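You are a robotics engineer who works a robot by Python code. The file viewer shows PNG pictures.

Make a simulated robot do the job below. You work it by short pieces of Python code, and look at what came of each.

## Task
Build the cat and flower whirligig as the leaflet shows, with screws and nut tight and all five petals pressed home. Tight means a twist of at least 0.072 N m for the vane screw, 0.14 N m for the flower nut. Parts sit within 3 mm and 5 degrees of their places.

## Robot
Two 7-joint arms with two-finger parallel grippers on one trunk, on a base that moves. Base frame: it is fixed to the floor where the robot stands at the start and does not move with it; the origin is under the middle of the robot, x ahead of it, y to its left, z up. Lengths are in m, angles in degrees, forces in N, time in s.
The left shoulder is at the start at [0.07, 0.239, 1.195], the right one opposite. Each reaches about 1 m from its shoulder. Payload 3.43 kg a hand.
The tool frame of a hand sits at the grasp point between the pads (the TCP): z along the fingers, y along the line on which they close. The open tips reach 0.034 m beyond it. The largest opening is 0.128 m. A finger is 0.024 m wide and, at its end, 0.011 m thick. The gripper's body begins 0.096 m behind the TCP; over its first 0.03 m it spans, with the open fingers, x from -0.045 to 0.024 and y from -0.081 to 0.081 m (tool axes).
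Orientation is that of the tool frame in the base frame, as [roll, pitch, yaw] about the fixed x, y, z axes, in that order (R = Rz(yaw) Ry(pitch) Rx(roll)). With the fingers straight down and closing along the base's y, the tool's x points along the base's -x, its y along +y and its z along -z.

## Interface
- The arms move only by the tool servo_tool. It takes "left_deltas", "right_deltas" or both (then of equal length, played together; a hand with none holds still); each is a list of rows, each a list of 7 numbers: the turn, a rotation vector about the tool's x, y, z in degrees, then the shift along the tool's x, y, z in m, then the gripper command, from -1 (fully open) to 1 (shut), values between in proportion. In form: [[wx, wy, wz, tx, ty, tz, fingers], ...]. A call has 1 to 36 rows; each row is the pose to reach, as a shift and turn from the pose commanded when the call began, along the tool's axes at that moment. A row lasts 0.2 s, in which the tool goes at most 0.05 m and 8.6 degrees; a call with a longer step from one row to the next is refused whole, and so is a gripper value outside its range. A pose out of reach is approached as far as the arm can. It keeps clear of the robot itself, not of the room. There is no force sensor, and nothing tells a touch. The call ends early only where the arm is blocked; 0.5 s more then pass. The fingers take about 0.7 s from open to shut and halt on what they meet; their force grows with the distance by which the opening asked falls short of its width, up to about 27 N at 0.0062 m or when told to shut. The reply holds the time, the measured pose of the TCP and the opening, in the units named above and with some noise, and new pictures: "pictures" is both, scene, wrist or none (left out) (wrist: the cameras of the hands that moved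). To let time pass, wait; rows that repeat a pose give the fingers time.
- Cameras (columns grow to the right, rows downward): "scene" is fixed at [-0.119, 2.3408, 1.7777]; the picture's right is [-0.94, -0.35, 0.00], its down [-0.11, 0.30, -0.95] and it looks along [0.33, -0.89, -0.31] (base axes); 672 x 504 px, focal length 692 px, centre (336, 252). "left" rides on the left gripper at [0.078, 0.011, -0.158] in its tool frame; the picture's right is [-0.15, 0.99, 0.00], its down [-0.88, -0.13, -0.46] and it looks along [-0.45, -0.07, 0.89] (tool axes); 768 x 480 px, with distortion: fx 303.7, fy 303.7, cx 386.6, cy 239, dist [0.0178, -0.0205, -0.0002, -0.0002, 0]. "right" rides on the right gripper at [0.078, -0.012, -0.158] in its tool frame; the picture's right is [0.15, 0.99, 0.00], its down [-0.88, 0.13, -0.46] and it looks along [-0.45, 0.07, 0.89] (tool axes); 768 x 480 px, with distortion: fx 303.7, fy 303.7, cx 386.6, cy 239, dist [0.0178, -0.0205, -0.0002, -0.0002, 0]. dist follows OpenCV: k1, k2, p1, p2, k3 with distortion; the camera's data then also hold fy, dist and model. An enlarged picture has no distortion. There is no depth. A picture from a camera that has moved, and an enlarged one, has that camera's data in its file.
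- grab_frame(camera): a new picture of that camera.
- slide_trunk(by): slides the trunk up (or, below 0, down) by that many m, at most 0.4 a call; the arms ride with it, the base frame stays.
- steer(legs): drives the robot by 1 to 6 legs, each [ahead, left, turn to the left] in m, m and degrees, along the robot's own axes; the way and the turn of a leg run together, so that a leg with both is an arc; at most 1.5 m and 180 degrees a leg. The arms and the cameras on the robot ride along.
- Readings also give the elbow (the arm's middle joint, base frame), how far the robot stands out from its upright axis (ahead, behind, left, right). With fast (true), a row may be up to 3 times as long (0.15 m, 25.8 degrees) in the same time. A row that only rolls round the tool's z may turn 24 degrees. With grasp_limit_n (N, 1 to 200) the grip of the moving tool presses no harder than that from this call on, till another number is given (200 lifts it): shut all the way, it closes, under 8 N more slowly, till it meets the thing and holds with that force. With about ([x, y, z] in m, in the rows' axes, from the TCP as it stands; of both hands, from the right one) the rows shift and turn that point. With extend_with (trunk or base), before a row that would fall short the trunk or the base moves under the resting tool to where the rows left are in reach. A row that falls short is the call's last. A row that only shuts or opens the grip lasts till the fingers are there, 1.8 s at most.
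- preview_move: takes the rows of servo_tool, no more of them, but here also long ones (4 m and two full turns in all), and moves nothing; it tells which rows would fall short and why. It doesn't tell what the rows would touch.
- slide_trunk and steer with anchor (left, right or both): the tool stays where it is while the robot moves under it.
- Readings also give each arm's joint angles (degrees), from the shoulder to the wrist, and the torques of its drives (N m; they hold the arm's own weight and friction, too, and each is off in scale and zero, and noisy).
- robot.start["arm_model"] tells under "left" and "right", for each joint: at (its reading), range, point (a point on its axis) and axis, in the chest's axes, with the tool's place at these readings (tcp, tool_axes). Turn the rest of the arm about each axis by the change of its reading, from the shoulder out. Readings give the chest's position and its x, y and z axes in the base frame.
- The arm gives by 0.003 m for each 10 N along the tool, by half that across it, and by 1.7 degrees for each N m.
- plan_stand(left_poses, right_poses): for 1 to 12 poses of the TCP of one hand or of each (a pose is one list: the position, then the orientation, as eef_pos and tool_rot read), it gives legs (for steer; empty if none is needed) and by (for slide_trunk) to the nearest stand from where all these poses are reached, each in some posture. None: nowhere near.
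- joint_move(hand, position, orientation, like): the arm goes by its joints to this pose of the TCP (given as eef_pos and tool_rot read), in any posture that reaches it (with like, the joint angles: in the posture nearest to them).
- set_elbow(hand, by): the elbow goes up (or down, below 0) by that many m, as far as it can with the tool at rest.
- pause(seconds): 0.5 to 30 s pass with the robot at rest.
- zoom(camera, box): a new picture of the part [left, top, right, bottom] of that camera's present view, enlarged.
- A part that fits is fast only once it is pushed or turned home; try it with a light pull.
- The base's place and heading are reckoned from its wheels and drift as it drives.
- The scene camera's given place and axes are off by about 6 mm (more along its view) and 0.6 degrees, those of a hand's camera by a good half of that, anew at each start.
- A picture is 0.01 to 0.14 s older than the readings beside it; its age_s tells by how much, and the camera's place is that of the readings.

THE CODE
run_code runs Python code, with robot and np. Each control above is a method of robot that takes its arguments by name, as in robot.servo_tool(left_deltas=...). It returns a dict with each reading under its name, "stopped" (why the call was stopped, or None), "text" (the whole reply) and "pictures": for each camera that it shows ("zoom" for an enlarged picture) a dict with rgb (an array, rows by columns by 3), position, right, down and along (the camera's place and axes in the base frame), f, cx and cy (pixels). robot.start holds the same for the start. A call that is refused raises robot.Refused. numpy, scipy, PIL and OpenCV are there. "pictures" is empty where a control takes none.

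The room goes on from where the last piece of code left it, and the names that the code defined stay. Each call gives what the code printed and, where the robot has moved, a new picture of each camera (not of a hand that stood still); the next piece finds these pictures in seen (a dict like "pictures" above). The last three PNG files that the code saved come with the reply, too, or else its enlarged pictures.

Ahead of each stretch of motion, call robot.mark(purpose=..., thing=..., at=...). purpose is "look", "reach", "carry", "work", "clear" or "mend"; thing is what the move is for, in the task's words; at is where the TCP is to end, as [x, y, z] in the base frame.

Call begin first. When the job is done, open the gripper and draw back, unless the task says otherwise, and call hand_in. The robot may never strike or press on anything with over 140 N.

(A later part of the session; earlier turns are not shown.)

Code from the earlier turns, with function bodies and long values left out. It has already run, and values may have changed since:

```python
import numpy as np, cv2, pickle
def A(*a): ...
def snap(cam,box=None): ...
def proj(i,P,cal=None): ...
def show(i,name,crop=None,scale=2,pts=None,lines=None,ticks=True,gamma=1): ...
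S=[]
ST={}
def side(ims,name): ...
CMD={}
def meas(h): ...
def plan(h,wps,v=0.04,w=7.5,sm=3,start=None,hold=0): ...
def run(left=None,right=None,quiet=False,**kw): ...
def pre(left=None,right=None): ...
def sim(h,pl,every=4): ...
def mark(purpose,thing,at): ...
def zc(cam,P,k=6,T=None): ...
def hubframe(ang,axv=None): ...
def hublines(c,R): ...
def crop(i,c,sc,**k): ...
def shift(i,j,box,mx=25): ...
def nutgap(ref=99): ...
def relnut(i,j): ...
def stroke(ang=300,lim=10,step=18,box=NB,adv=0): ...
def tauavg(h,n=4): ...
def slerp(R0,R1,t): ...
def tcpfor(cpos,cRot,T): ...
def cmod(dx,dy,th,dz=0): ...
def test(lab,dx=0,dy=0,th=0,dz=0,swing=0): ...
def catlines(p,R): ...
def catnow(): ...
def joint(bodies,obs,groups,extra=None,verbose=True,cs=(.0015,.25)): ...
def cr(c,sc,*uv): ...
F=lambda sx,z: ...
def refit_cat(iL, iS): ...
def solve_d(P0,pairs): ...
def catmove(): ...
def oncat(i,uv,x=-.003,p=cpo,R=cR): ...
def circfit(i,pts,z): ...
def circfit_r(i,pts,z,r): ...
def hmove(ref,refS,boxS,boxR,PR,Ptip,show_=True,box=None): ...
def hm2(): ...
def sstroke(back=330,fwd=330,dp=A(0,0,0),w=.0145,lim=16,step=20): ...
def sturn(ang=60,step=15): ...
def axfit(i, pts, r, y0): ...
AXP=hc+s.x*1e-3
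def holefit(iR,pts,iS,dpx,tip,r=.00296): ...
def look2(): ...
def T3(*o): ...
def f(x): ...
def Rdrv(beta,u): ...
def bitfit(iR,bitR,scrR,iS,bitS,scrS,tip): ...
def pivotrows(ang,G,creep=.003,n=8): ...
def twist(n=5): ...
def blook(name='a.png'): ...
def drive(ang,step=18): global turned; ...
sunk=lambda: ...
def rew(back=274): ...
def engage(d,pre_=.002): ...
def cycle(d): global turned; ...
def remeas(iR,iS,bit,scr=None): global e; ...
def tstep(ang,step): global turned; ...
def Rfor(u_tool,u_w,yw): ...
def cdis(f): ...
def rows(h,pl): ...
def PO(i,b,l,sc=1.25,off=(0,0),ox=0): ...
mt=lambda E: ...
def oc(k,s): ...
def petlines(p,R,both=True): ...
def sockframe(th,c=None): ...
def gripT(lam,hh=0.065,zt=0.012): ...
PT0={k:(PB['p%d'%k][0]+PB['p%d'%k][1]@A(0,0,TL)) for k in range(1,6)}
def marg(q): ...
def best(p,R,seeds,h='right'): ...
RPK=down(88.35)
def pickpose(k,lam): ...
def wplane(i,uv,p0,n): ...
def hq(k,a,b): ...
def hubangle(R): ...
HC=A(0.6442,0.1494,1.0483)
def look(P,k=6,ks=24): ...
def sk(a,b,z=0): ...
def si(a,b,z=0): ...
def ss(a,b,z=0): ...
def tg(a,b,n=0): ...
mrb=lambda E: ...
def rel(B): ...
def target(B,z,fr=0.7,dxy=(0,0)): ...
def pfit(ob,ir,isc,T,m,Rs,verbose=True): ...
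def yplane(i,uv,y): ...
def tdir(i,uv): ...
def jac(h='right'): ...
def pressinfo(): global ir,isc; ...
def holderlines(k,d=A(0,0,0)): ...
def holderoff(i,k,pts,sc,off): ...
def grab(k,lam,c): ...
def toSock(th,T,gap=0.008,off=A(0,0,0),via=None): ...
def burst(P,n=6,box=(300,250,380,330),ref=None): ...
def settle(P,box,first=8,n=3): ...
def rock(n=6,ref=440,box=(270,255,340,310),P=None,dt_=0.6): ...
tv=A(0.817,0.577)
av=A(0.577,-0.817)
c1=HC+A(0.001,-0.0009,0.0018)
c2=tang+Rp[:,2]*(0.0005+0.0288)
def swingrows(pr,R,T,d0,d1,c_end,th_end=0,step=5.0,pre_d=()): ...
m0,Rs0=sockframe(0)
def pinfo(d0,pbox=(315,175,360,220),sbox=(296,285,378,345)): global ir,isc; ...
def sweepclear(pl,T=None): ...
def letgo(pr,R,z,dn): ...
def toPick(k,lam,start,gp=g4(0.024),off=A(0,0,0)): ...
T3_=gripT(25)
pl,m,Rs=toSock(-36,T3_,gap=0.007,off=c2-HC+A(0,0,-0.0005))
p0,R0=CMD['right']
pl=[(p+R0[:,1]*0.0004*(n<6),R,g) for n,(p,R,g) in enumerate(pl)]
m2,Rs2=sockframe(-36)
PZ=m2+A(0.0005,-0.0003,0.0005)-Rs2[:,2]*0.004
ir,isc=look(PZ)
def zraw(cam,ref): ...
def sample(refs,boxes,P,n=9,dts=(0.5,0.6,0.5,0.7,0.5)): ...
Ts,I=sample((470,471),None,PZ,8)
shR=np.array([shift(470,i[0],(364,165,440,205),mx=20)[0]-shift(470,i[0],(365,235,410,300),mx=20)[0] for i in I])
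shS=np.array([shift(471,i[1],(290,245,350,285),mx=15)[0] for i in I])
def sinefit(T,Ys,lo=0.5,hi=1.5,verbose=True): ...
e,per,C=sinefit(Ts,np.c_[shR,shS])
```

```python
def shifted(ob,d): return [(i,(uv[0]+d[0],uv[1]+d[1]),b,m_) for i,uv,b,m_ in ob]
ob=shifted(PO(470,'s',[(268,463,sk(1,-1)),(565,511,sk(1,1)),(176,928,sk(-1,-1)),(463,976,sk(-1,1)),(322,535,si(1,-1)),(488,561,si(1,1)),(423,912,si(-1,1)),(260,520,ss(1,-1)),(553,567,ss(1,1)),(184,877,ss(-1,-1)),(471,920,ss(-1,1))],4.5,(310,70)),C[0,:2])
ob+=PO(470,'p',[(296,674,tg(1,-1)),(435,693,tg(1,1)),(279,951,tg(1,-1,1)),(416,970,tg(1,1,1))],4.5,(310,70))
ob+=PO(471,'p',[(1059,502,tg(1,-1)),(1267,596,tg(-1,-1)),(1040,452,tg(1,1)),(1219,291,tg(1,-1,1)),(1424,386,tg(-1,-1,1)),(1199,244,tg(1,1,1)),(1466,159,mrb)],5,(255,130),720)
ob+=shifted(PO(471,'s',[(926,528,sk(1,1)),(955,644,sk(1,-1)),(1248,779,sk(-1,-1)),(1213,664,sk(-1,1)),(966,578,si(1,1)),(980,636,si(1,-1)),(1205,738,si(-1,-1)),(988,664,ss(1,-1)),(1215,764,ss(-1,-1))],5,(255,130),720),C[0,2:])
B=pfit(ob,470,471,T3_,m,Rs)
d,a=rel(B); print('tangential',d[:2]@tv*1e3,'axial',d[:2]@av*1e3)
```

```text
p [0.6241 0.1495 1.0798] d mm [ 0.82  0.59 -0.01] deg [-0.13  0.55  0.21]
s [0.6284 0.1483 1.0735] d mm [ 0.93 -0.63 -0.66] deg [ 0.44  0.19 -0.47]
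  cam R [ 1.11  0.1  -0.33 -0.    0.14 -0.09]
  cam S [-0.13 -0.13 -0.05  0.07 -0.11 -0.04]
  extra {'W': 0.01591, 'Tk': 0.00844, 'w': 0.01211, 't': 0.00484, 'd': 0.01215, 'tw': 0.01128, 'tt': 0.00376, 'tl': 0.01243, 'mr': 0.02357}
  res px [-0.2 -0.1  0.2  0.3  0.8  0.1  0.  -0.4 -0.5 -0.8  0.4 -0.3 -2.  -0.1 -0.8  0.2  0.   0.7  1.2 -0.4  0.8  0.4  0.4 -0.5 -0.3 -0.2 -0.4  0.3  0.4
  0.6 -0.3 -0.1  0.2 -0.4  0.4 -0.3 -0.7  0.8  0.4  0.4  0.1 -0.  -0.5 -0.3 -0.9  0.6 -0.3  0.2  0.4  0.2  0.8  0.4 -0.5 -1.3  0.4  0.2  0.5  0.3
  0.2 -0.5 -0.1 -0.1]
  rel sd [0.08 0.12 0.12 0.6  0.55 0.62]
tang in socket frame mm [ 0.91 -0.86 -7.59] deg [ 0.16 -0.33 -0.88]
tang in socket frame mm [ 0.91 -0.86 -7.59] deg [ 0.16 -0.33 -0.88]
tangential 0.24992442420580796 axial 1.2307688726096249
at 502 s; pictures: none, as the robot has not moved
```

```python
aim=0.5*tv*1e-3
pt,Rt=target(B,-0.0011,fr=0,dxy=aim-A(0.0002,0)); p_old=CMD['right'][0].copy()
pl=plan('right',[dict(p=pt,R=Rt,g=1,v=0.003,w=2)]); run(None,pl,quiet=True)
ir,isc=look(PZ); print(ir,isc)
def moved(ir0,isc0,ir,isc,B,pbox,nbox=(480,170,640,330),tbox=(365,235,410,300)):
    "actual tang movement in the socket frame (mm) from the petal's shift in the scene picture and the nut's shift in the hand picture"
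    Rs_=B['s'][1]; P=B['p'][0]-B['p'][1][:,2]*0.012; Q=HC+A(0,-0.022,0.012)
    a=shift(isc0,isc,pbox,mx=45); b=shift(ir0,ir,nbox,mx=60); c=shift(ir0,ir,tbox,mx=25); print(a,b,c)
    Jm=np.array([np.r_[proj(isc0,P+Rs_[:,k]*1e-3)-proj(isc0,P),proj(ir0,Q-Rs_[:,k]*1e-3)-proj(ir0,Q)] for k in range(3)]).T
    y=np.r_[a[0],b[0]-c[0]]; x=np.linalg.lstsq(Jm,y,rcond=None)[0]; print('moved',np.round(x,2),'res',np.round(Jm@x-y,1)); return x
x=moved(470,471,ir,isc,B,(335,150,415,225)); print('commanded',B['s'][1].T@(pt-p_old)*1e3)
now=d*1e3+x; print('now',now,'tangential',now[:2]@tv,'axial',now[:2]@av)
side([crop(ir,(310,70,470,310),4.5),crop(isc,(255,130,435,340),5)],'b.png')
```

```text
493 494
(array([-13.9456,  16.0661]), 0.94) (array([-9.7903, 20.938 ]), 0.98) (array([-0.3384, -0.3039]), 0.83)
moved [-0.41  1.45  5.8 ] res [-0.5 -0.   0.1 -0.3]
commanded [-0.7055  1.1495  6.4936]
now [ 0.5     0.5854 -1.7904] tangential 0.7463320985954331 axial -0.18976971484785943
at 504 s; pictures: scene, right, b.png
```

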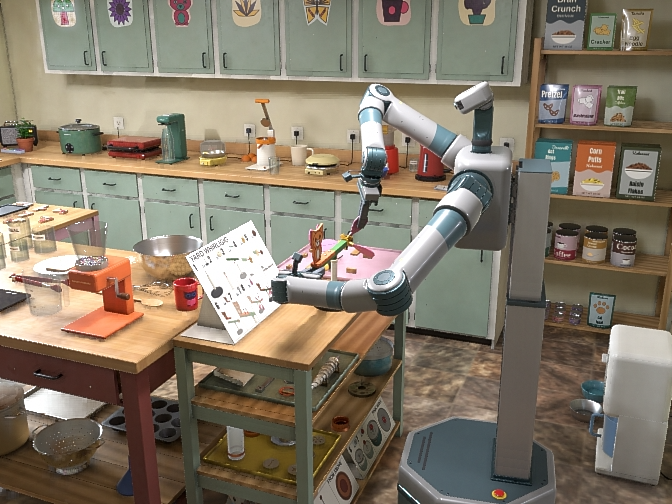

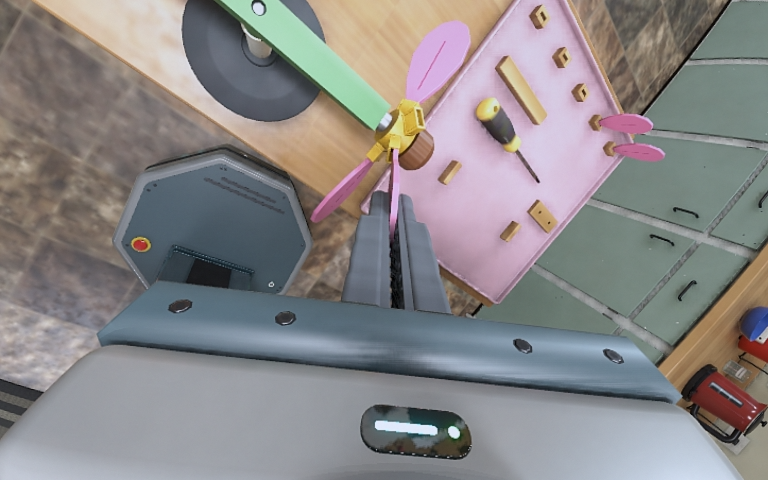

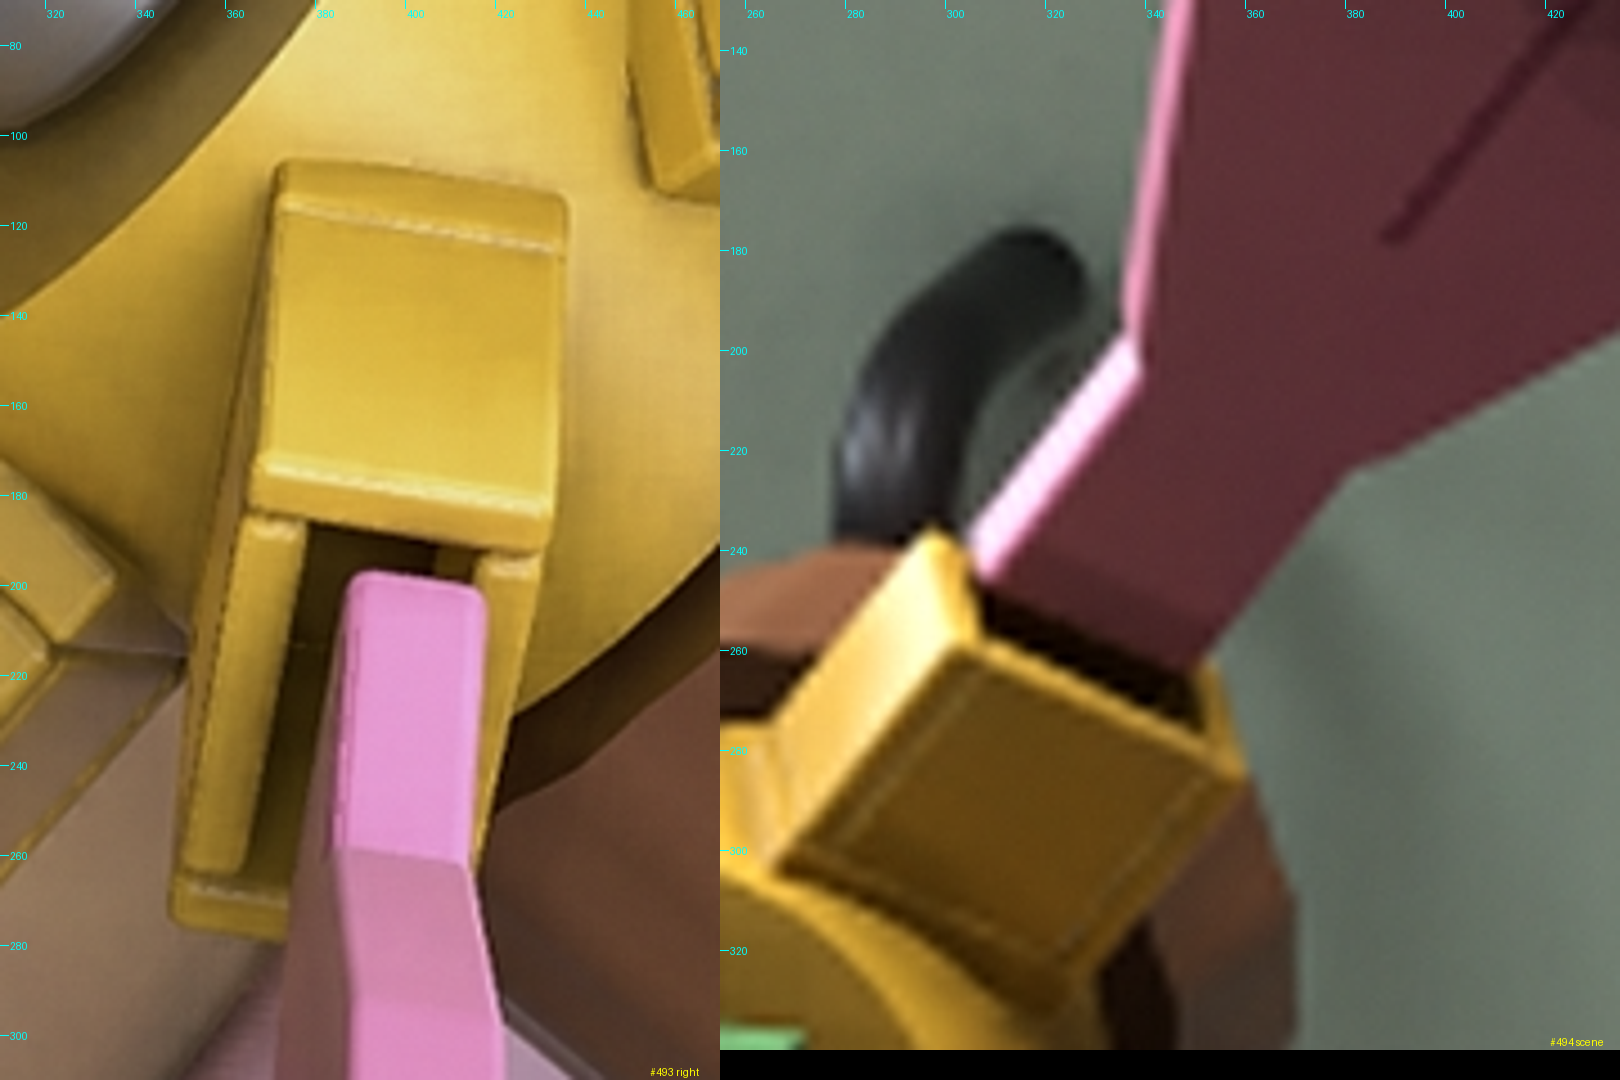

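```python
def timed(ref,box,P,rowsf,L=0.40,age=0.05,n=7,sign=-1,per_rng=(0.8,1.15),comp=0):
    T=[];I=[]
    for k in range(n):
        r=robot.pause(seconds=(0.5,0.55,0.5,0.65)[k%4]); I.append(zc('scene',P,24)); T.append(r['t'])
    T=np.array(T); Y=np.array([shift(ref,i,box,mx=15)[0] for i in I]); print(np.round(np.c_[T,Y],2).tolist())
    e,per,C=sinefit(T,Y,*per_rng); tm=T[-1]+np.arctan2(sign*C[2,comp],sign*C[1,comp])/(2*np.pi)*per
    if e>1.5 or np.hypot(C[1,comp],C[2,comp])<0.3: print('poor fit'); return C,False
    tp=tm-age-L; t=robot.pause(seconds=0.5)['t']; ov=0.1
    for tries in range(6):
        err=(t-tp+per/2)%per-per/2
        if abs(err)<0.07: break
        x=(tp-t-ov)%per
        if x<0.5: x+=per
        t2=robot.pause(seconds=float(x))['t']; ov=0.5*ov+0.5*(t2-t-x); t=t2
    else: print('no slot'); return C,False
    run(None,rowsf,quiet=True); print('fired at',t,'err',round(err,2),'overhead',round(ov,2)); return C,True
p,R=CMD['right']; Rs_=B['s'][1]; zs=R@T3_[1][:,2]
pr=p+Rs_@A(-0.0001,-0.0002,0)+zs*0.0013   # 0.5 mm over the rim
mark('work','third petal',pr+zs*0.012)
Cs,ok=timed(471,(285,262,340,300),PZ,[(pr+zs*0.0028,R,1.0)])
ir0,isc0=ir,isc; ir,isc=look(PZ)
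x=moved(ir0,isc0,ir,isc,B,(320,165,400,235),tbox=(375,225,420,300))
side([crop(ir,(310,70,470,310),4.5),crop(isc,(255,130,435,340),5)],'b.png')
```

```text
[[504.7, -3.58, -3.74], [505.5, -3.81, -3.98], [506.1, 0.99, 1.3], [507.0, 1.66, 1.96], [507.5, -3.05, -3.24], [508.3, -4.01, -4.3], [508.8, 0.38, 0.69]]
period 0.886 err 0.31 centre [-1.3  -1.27] amp [2.78 3.05] peak at [-0.107 -0.103]
fired at 510.4 err -0.06 overhead 0.07
(array([-12.2059,  15.2291]), 0.91) (array([-0.4919, 21.3075]), 0.99) (array([0.0365, 0.5132]), 0.91)
moved [0.02 0.08 4.67] res [ 0.1  0.  -0.   0.1]
at 511 s; pictures: scene, right, b.png
```

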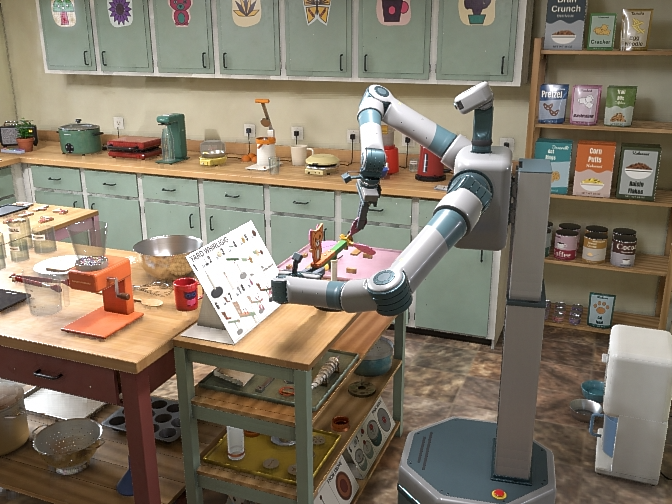

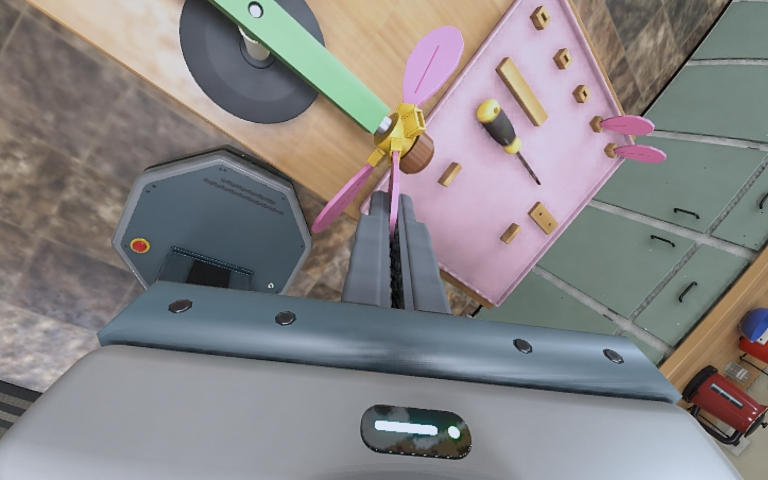

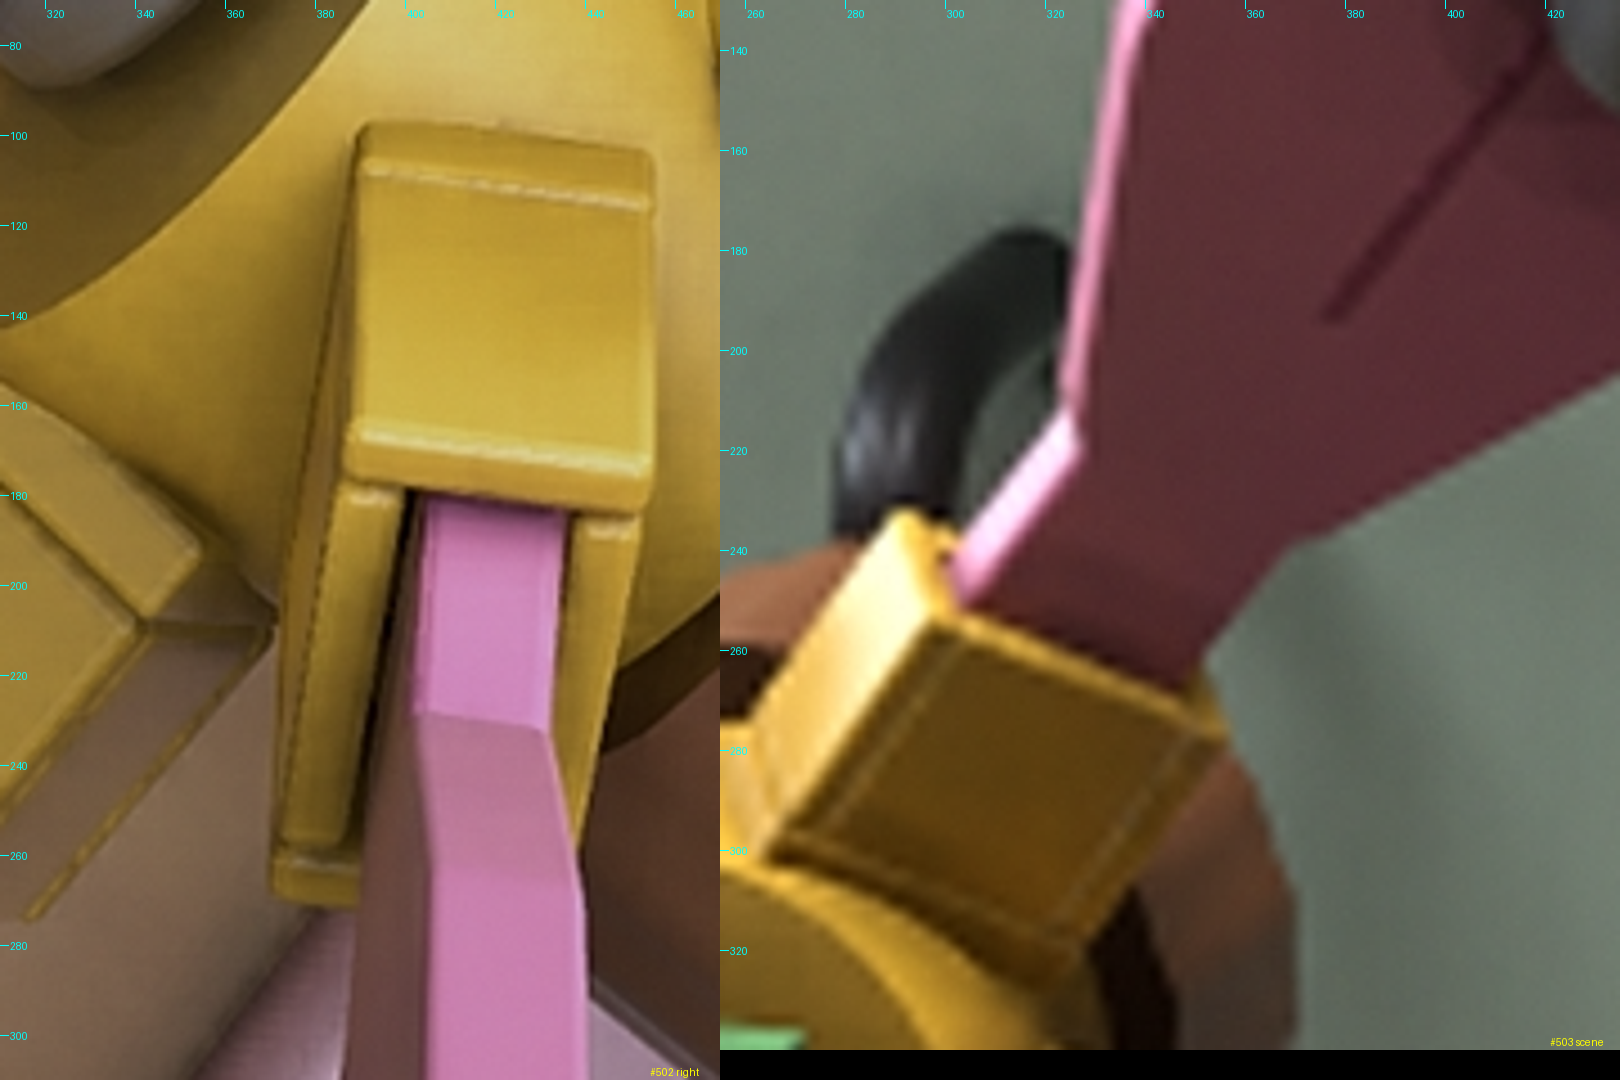

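```python
p,R=CMD['right']; pr=pr-zs*0.0006
c3=pr+R@T3_[0]+zs*0.0293; cend=0.5*(c1+c2)+A(0,0,-0.0006); print(c3,c2,cend,(c3-cend)*1e3)
cend3=cend+A(0,0.5*(c3[1]-cend[1]),0)
pl,pr3,R3,z3=swingrows(pr,R,T3_,0.007,0.008,cend3,0,pre_d=(0.005,0.0067))
pre(None,pl); mark('work','third petal',pr3+z3*0.016)
run(None,pl,quiet=True); tq0=A(ST['right_joint torques'])
ir,isc=look(m0-Rs0[:,2]*0.006); print(ir,isc)
a=shift(461,isc,(296,285,378,345),mx=20); b=shift(461,isc,(315,175,360,220),mx=40); dep=6.7+(b[0][1]-a[0][1])/4.27; print(a,b,'depth',dep)
side([crop(ir,(320,70,480,330),3),crop(isc,(250,130,430,390),3)],'a.png')
```

```text
[0.6447 0.1477 1.0502] [0.6444 0.1489 1.0514] [0.6448 0.1487 1.0501] [-0.1262 -1.0201  0.0838]
12 rows: every row is in reach
504 505
(array([ 0.4777, -0.5178]), 0.96) (array([-0.1971, -0.1559]), 0.98) depth 6.784756761004132
at 514 s; pictures: scene, right, a.png
```

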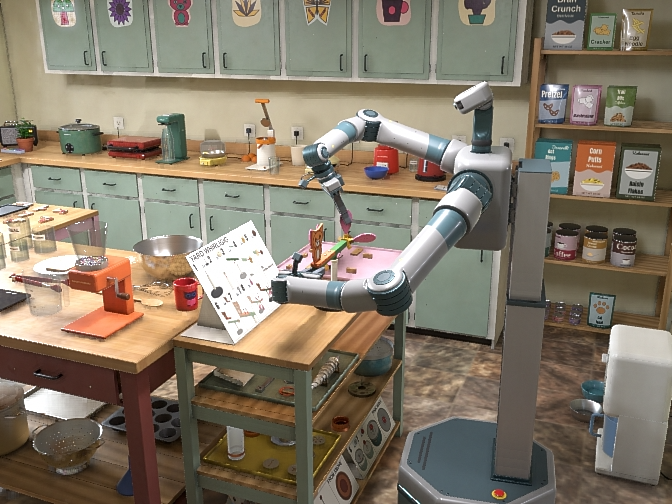

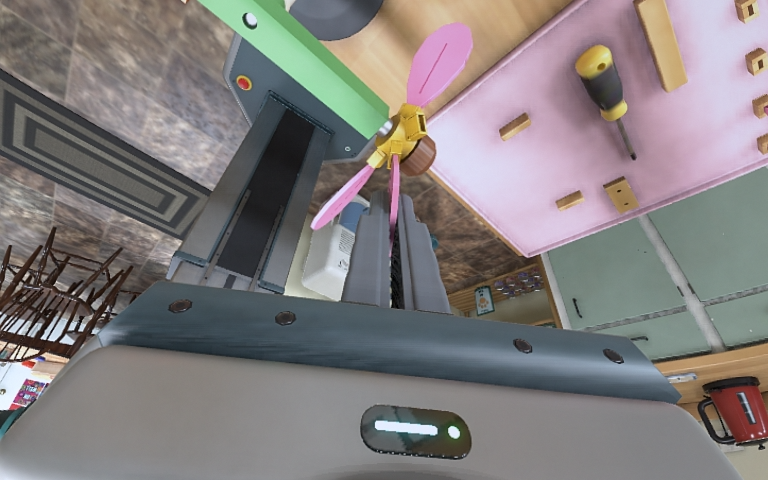

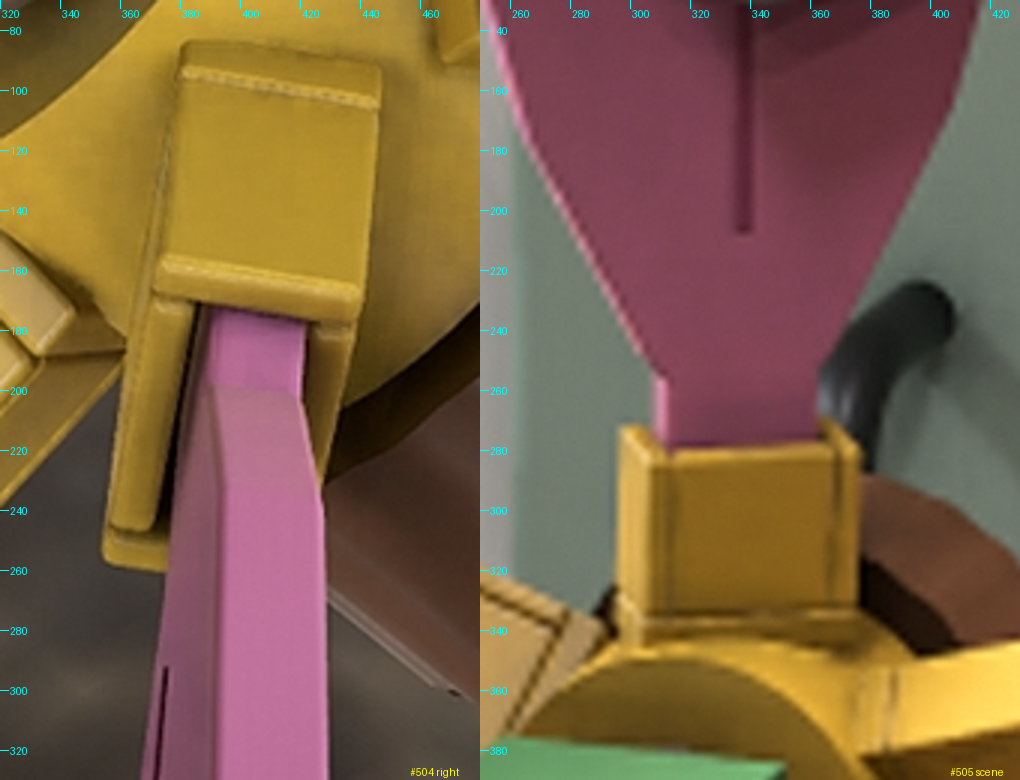

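```python
iref=461
run(None,[(pr3+z3*d,R3,1.0) for d in(0.0095,0.0115,0.0135,0.015,0.0165,0.0175)],quiet=True)
pinfo(6.7); ia,ib=ir,isc
run(None,[(pr3+z3*d,R3,1.0) for d in(0.016,0.0135,0.0115,0.0098)],quiet=True)
pinfo(6.7)
side([crop(ia,(330,70,470,330),3),crop(ib,(260,130,420,390),3),crop(ir,(330,70,470,330),3),crop(isc,(260,130,420,390),3)],'a.png')
```

```text
506 507 hub (array([-0.7263,  2.6724]), 0.97) petal (array([-0.3988, 20.9666]), 0.98) depth 10.98
F 9.4
508 509 hub (array([-2.0587, -5.9704]), 0.95) petal (array([-2.2634, 11.246 ]), 0.97) depth 10.73
F -3.1
at 517 s; pictures: scene, a.png
```

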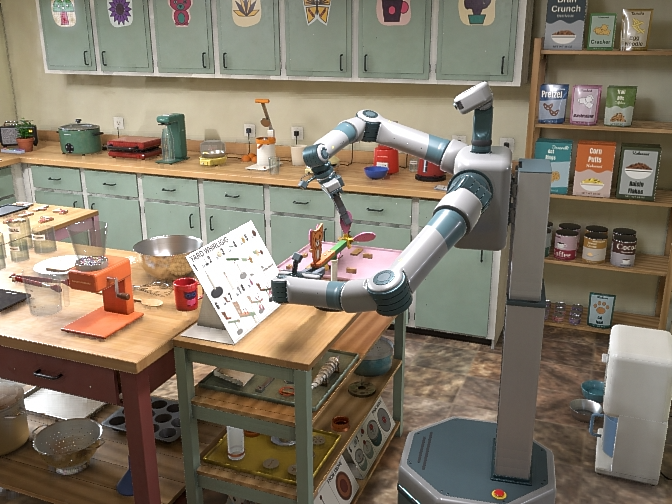

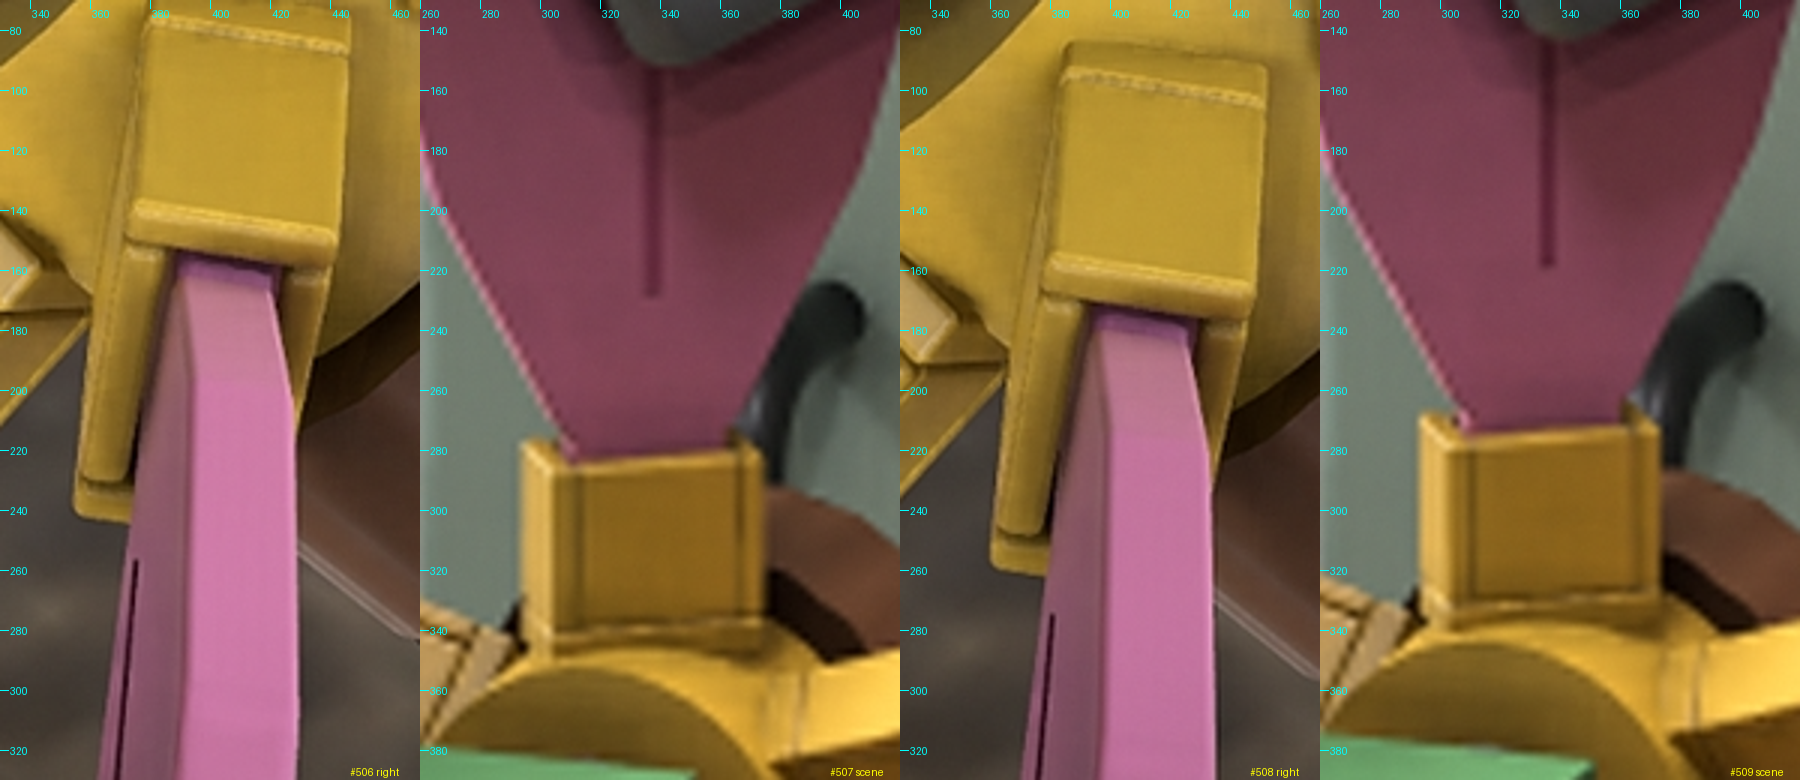

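```python
qn=np.array(ST['right_joint angles'],float)
for lam_ in (25,30,35,40,45,50):
    T=gripT(lam_); out=[]
    p,R=tcpfor(PT0[4],RPK,T); b=best(p,R,[A(92,21,-121,56,-90,83,-47)]); out.append('pick %.0f'%b[0])
    for th in (-78,-72,-55,-36,-18,0):
        m_,Rs_=sockframe(th); p,R=tcpfor(m_-Rs_[:,2]*(0.012 if th<-70 else -0.008),Rs_,T); b=best(p,R,[A(123,5,-109,122,-76,81,84),A(135,-10,-120,130,-90,80,120)]); out.append('%d: %.0f %s'%(th,b[0],np.round(b[1]).astype(int).tolist() if th in(-72,0) else ''))
    print(lam_,' | '.join(out))
for lam_ in (30,35,40,45):
    T=gripT(lam_); p0,R0=CMD['right']; m_,Rs_=sockframe(-75); ph,Rh=tcpfor(m_-Rs_[:,2]*0.015,Rs_,T)
    pl=plan('right',[dict(p=ph,R=Rh,g=1)]); print(lam_,end=' '); pre(None,pl)
```

```text
25 pick 25 | -78: 1  | -72: 2 [121, -21, -117, 137, -99, 96, 135] | -55: 12  | -36: 23  | -18: 29  | 0: 25 [114, 8, -114, 89, -48, 90, 40]
30 pick 25 | -78: 1  | -72: 8 [113, -15, -112, 135, -97, 104, 129] | -55: 16  | -36: 27  | -18: 25  | 0: 15 [107, 8, -107, 85, -51, 100, 43]
35 pick 25 | -78: 1  | -72: 8 [117, -15, -113, 132, -92, 96, 126] | -55: 19  | -36: 27  | -18: 25  | 0: 15 [110, 4, -115, 80, -44, 100, 37]
40 pick 25 | -78: 8  | -72: 8 [122, -15, -115, 130, -87, 89, 122] | -55: 19  | -36: 27  | -18: 25  | 0: 15 [114, -1, -125, 76, -35, 100, 30]
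45 pick 17 | -78: 8  | -72: 9 [123, -14, -116, 127, -83, 85, 117] | -55: 19  | -36: 25  | -18: 15  | 0: 8 [110, -2, -122, 72, -36, 107, 31]
50 pick 15 | -78: 8  | -72: 15 [110, -8, -107, 124, -83, 100, 115] | -55: 20  | -36: 21  | -18: 15  | 0: 8 [114, -9, -137, 67, -24, 107, 20]
30 13 rows: every row is in reach
35 12 rows: every row is in reach
40 12 rows: every row is in reach
45 11 rows: every row is in reach
at 517 s; pictures: scene
```

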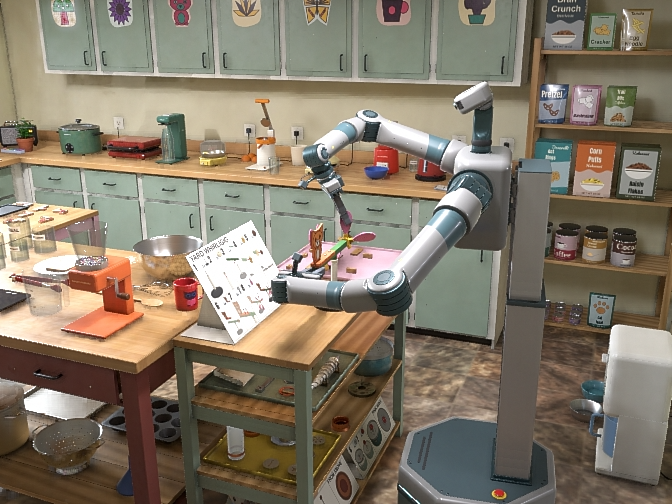

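```python
plA=letgo(pr3,R3,z3,0.0118)
plB,pk,Rk=toPick(4,40,plA[-1],off=A(-0.0009,0,0))
sweepclear(plA+plB); sim('right',plB,4); pre(None,plA+plB)
print([round(float(min((p+R@A(a*0.012,0,0.0336))[2] for a in(-1,1))),3) for p,R,g in plB[-9:]],[np.round(p-pk,3).tolist() for p,R,g in plB[-9:]])
```

```text
[-16, -16, -14, -15, -16, -10, -2, 7, 11, 11, 11, 12, 36, 62, 87, 113, 142, 169, 199, 229, 257, 288, 311, 330, 342, 352, 360, 365, 366]
0 [0.665 0.154 1.208] [ 112.    9. -103.   83.  -51.  103.   41.] 0.000 0.0 [ 0.64 -0.1   1.45]
4 [0.735 0.06  1.182] [ 109.   13. -107.   80.  -63.  111.   16.] 0.000 0.0 [ 0.65 -0.14  1.42]
8 [ 0.823 -0.043  1.114] [ 104.   17. -114.   73.  -80.  109.  -14.] 0.000 0.0 [ 0.65 -0.17  1.38]
12 [ 0.906 -0.136  1.029] [  97.   18. -122.   60.  -94.   98.  -40.] 0.000 0.0 [ 0.66 -0.18  1.33]
16 [ 0.925 -0.191  0.97 ] [  92.   20. -124.   55.  -98.   91.  -46.] 0.000 0.0 [ 0.66 -0.19  1.29]
19 [ 0.924 -0.204  0.953] [  90.   21. -125.   54.  -99.   89.  -46.] 0.000 0.0 [ 0.66 -0.2   1.28]
29 rows: every row is in reach
[1.017, 0.995, 0.978, 0.961, 0.947, 0.936, 0.927, 0.922, 0.92] [[-0.038, 0.099, 0.106], [-0.018, 0.076, 0.085], [-0.006, 0.058, 0.067], [0.0, 0.042, 0.05], [0.001, 0.031, 0.036], [0.001, 0.021, 0.026], [0.0, 0.014, 0.016], [0.0, 0.009, 0.011], [0.0, 0.008, 0.009]]
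at 517 s; pictures: scene
```

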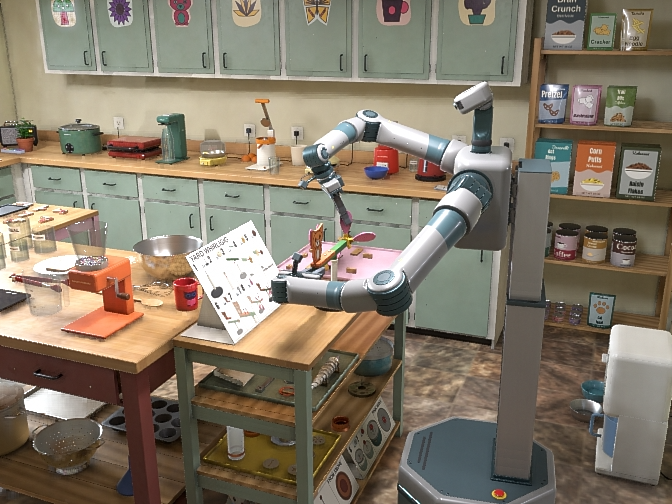

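```python
mark('clear','third petal',plA[-1][0]); run(None,plA,quiet=True)
mark('reach','fourth petal',pk); run(None,plB,quiet=True)
print(meas('right')[0],ST['right_joint angles'],ST['t'])
k=4
i3=zc('right',PT0[k]+A(0,0,0.018),6); i1=zc('scene',HC,6); print(i3,i1)
side([crop(i3,(250,40,520,380),2.6),show(i1,None,scale=1.5)],'a.png')
```

```text
[ 0.925  -0.2034  0.9531] [92.4, 21.0, -126.8, 56.3, -97.2, 88.4, -45.1] 524.2
510 511
at 524 s; pictures: scene, right, a.png
```

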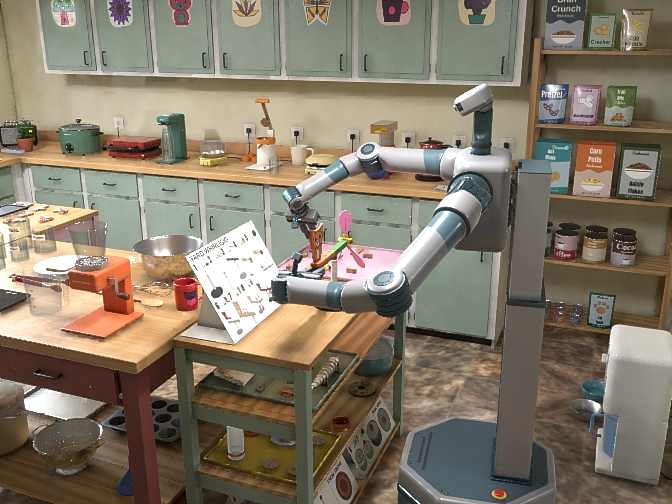

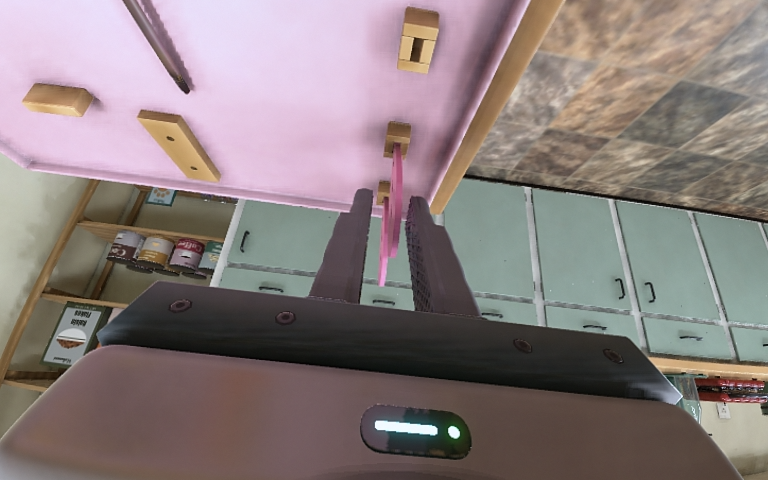

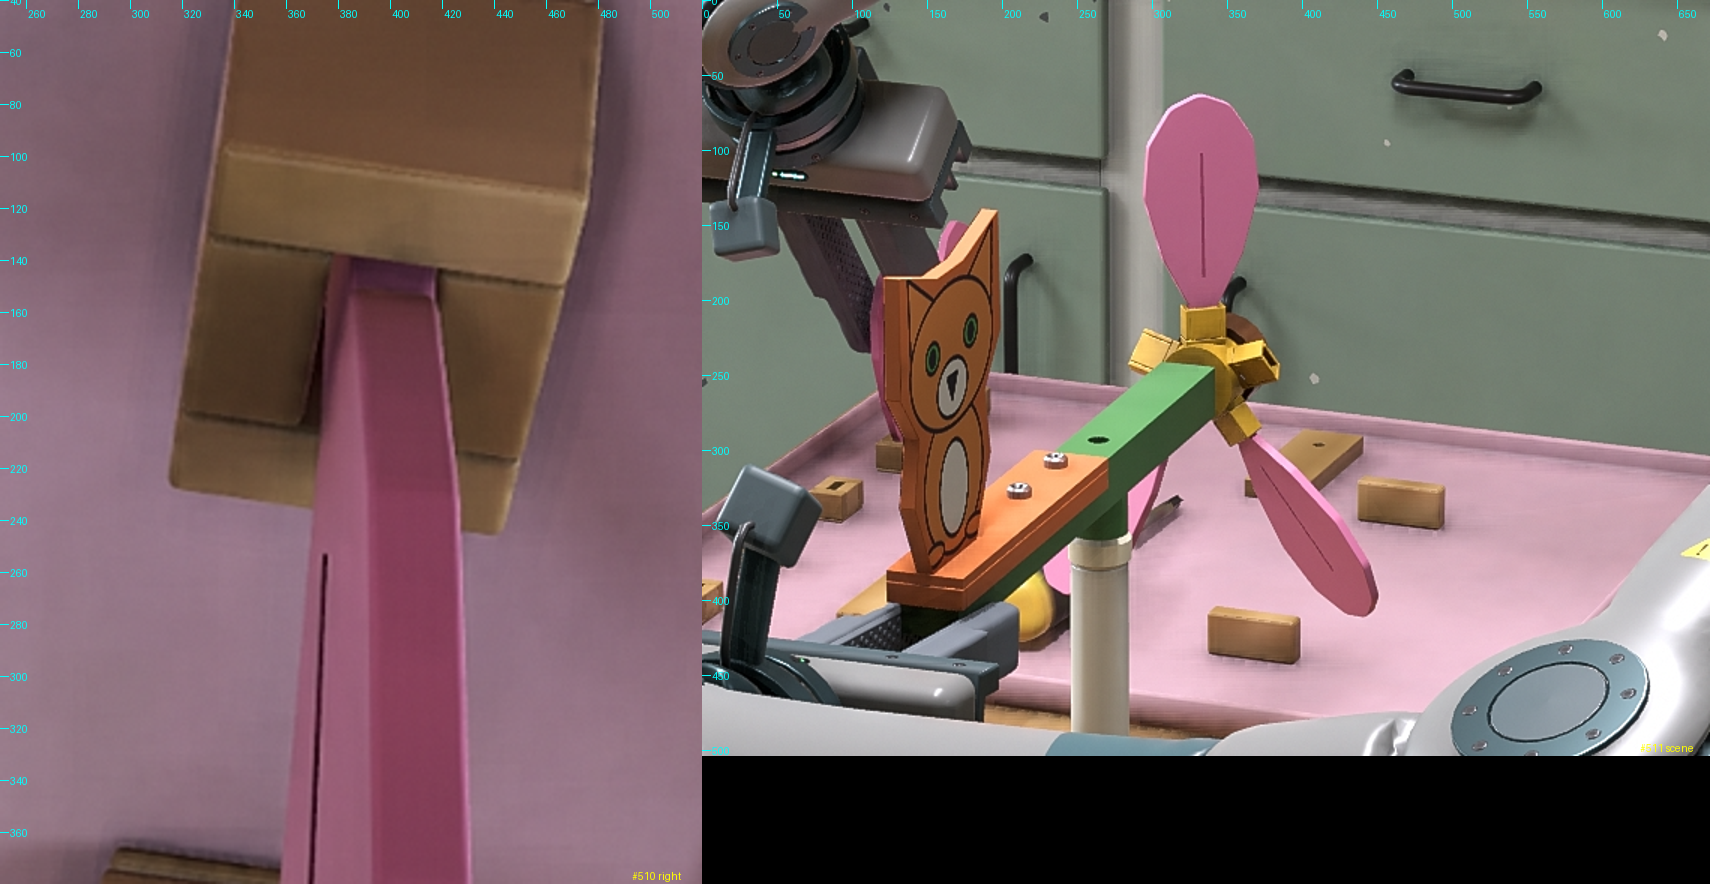

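```python
c=holderoff(510,4,[(225,140),(587,197),(166,488)],2.6,(250,40))
c[1]=-0.0007+0.7*(c[1]+0.0007)
grab(4,40,c)
i3=zc('right',PT0[k]+A(0,0,0.018),6); i1=zc('scene',HC+A(0,0,0.005),24); print(i3,i1)
side([crop(i3,(250,40,520,380),2.2),crop(i1,(130,60,560,450),2,lines=hublines(AXP,hubframe(-72)))],'a.png')
T4=gripT(40); m,Rs=sockframe(-72,c=HC+A(0.0005,-0.0012,0.002)); ph,Rh=tcpfor(m-Rs[:,2]*0.008,Rs,T4); p0,R0=CMD['right']; print(ph)
pl=plan('right',[dict(p=p0+A(0,0,0.016),R=R0,g=1,v=0.006),dict(p=p0+A(0,0,0.05),R=R0,g=1,v=0.02),dict(p=A(0.74,-0.06,1.11),R=slerp(R0,Rh,0.4),g=1),dict(p=ph-Rs[:,2]*0.022+A(0.01,-0.05,0.012),R=slerp(R0,Rh,0.92),g=1),dict(p=ph-Rs[:,2]*0.012,R=Rh,g=1,v=0.015),dict(p=ph,R=Rh,g=1,v=0.008)])
sim('right',pl,2); pre(None,pl); sweepclear(pl,T4); sweepclear(pl)
for p,R,g in pl[10::2]: print(np.round(p+R@T4[0]-HC,3),end=' ')
```

```text
holder [[10.67, -9.15, -8.85], [10.69, 7.27, -8.85], [-14.13, -9.26, -8.85]] centre [-1.72 -0.97  0.  ]
[ 0.9253 -0.212   0.9446] 0.0031 526.5
512 513
[0.5411 0.1525 1.0906]
0 [ 0.924 -0.213  0.945] [  90.   21. -125.   54. -100.   89.  -46.] 0.000 0.0 [ 0.66 -0.2   1.27]
2 [ 0.924 -0.213  0.953] [  91.   22. -125.   55.  -99.   89.  -46.] 0.000 0.0 [ 0.66 -0.21  1.28]
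4 [ 0.923 -0.212  0.977] [  93.   23. -124.   58.  -99.   91.  -46.] 0.000 0.0 [ 0.66 -0.21  1.29]
6 [ 0.894 -0.189  1.012] [  98.   26. -123.   70.  -98.   93.  -35.] 0.000 0.0 [ 0.65 -0.24  1.33]
8 [ 0.84  -0.144  1.047] [ 104.   30. -120.   88.  -97.   96.  -14.] 0.000 0.0 [ 0.64 -0.26  1.36]
10 [ 0.785 -0.098  1.081] [ 108.   31. -117.  102.  -95.   97.    6.] 0.000 0.0 [ 0.63 -0.27  1.39]
12 [ 0.728 -0.051  1.106] [ 110.   29. -113.  114.  -93.   98.   28.] 0.000 0.0 [ 0.62 -0.26  1.41]
14 [ 0.67  -0.005  1.11 ] [ 111.   24. -111.  125.  -92.   99.   53.] 0.000 0.0 [ 0.63 -0.22  1.42]
16 [0.607 0.043 1.11 ] [ 111.   14. -108.  133.  -92.  100.   82.] 0.000 0.0 [ 0.64 -0.15  1.43]
18 [0.55  0.09  1.109] [ 112.    1. -106.  137.  -89.  102.  108.] 0.000 0.0 [ 0.64 -0.05  1.44]
20 [0.53  0.125 1.103] [ 111.   -7. -106.  134.  -88.  103.  119.] 0.000 0.0 [0.62 0.01 1.43]
22 [0.533 0.147 1.095] [ 111.  -10. -107.  131.  -89.  104.  122.] 0.000 0.0 [0.62 0.03 1.43]
24 [0.54  0.153 1.091] [ 111.  -10. -107.  129.  -90.  104.  121.] 0.000 0.0 [0.62 0.03 1.42]
25 [0.541 0.153 1.091] [ 110.  -10. -108.  129.  -90.  104.  121.] 0.000 0.0 [0.62 0.03 1.42]
26 rows: every row is in reach
[381, 381, 380, 379, 375, 362, 339, 307, 276, 246, 218, 192, 169, 147, 124, 100, 77, 54, 33, 14, -1, -10, -13, -14, -14, -14]
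[381, 380, 379, 378, 374, 361, 338, 306, 276, 247, 220, 195, 171, 149, 124, 100, 75, 51, 29, 10, 5, -7, -16, -12, -12, -12]
[ 0.166 -0.245 -0.037] [ 0.119 -0.196 -0.008] [ 0.072 -0.15   0.003] [ 0.019 -0.103  0.013] [-0.03  -0.06   0.022] [-0.047 -0.028  0.022] [-0.043 -0.006  0.017] [-0.036 -0.001  0.014]
at 527 s; pictures: scene, right, a.png
```

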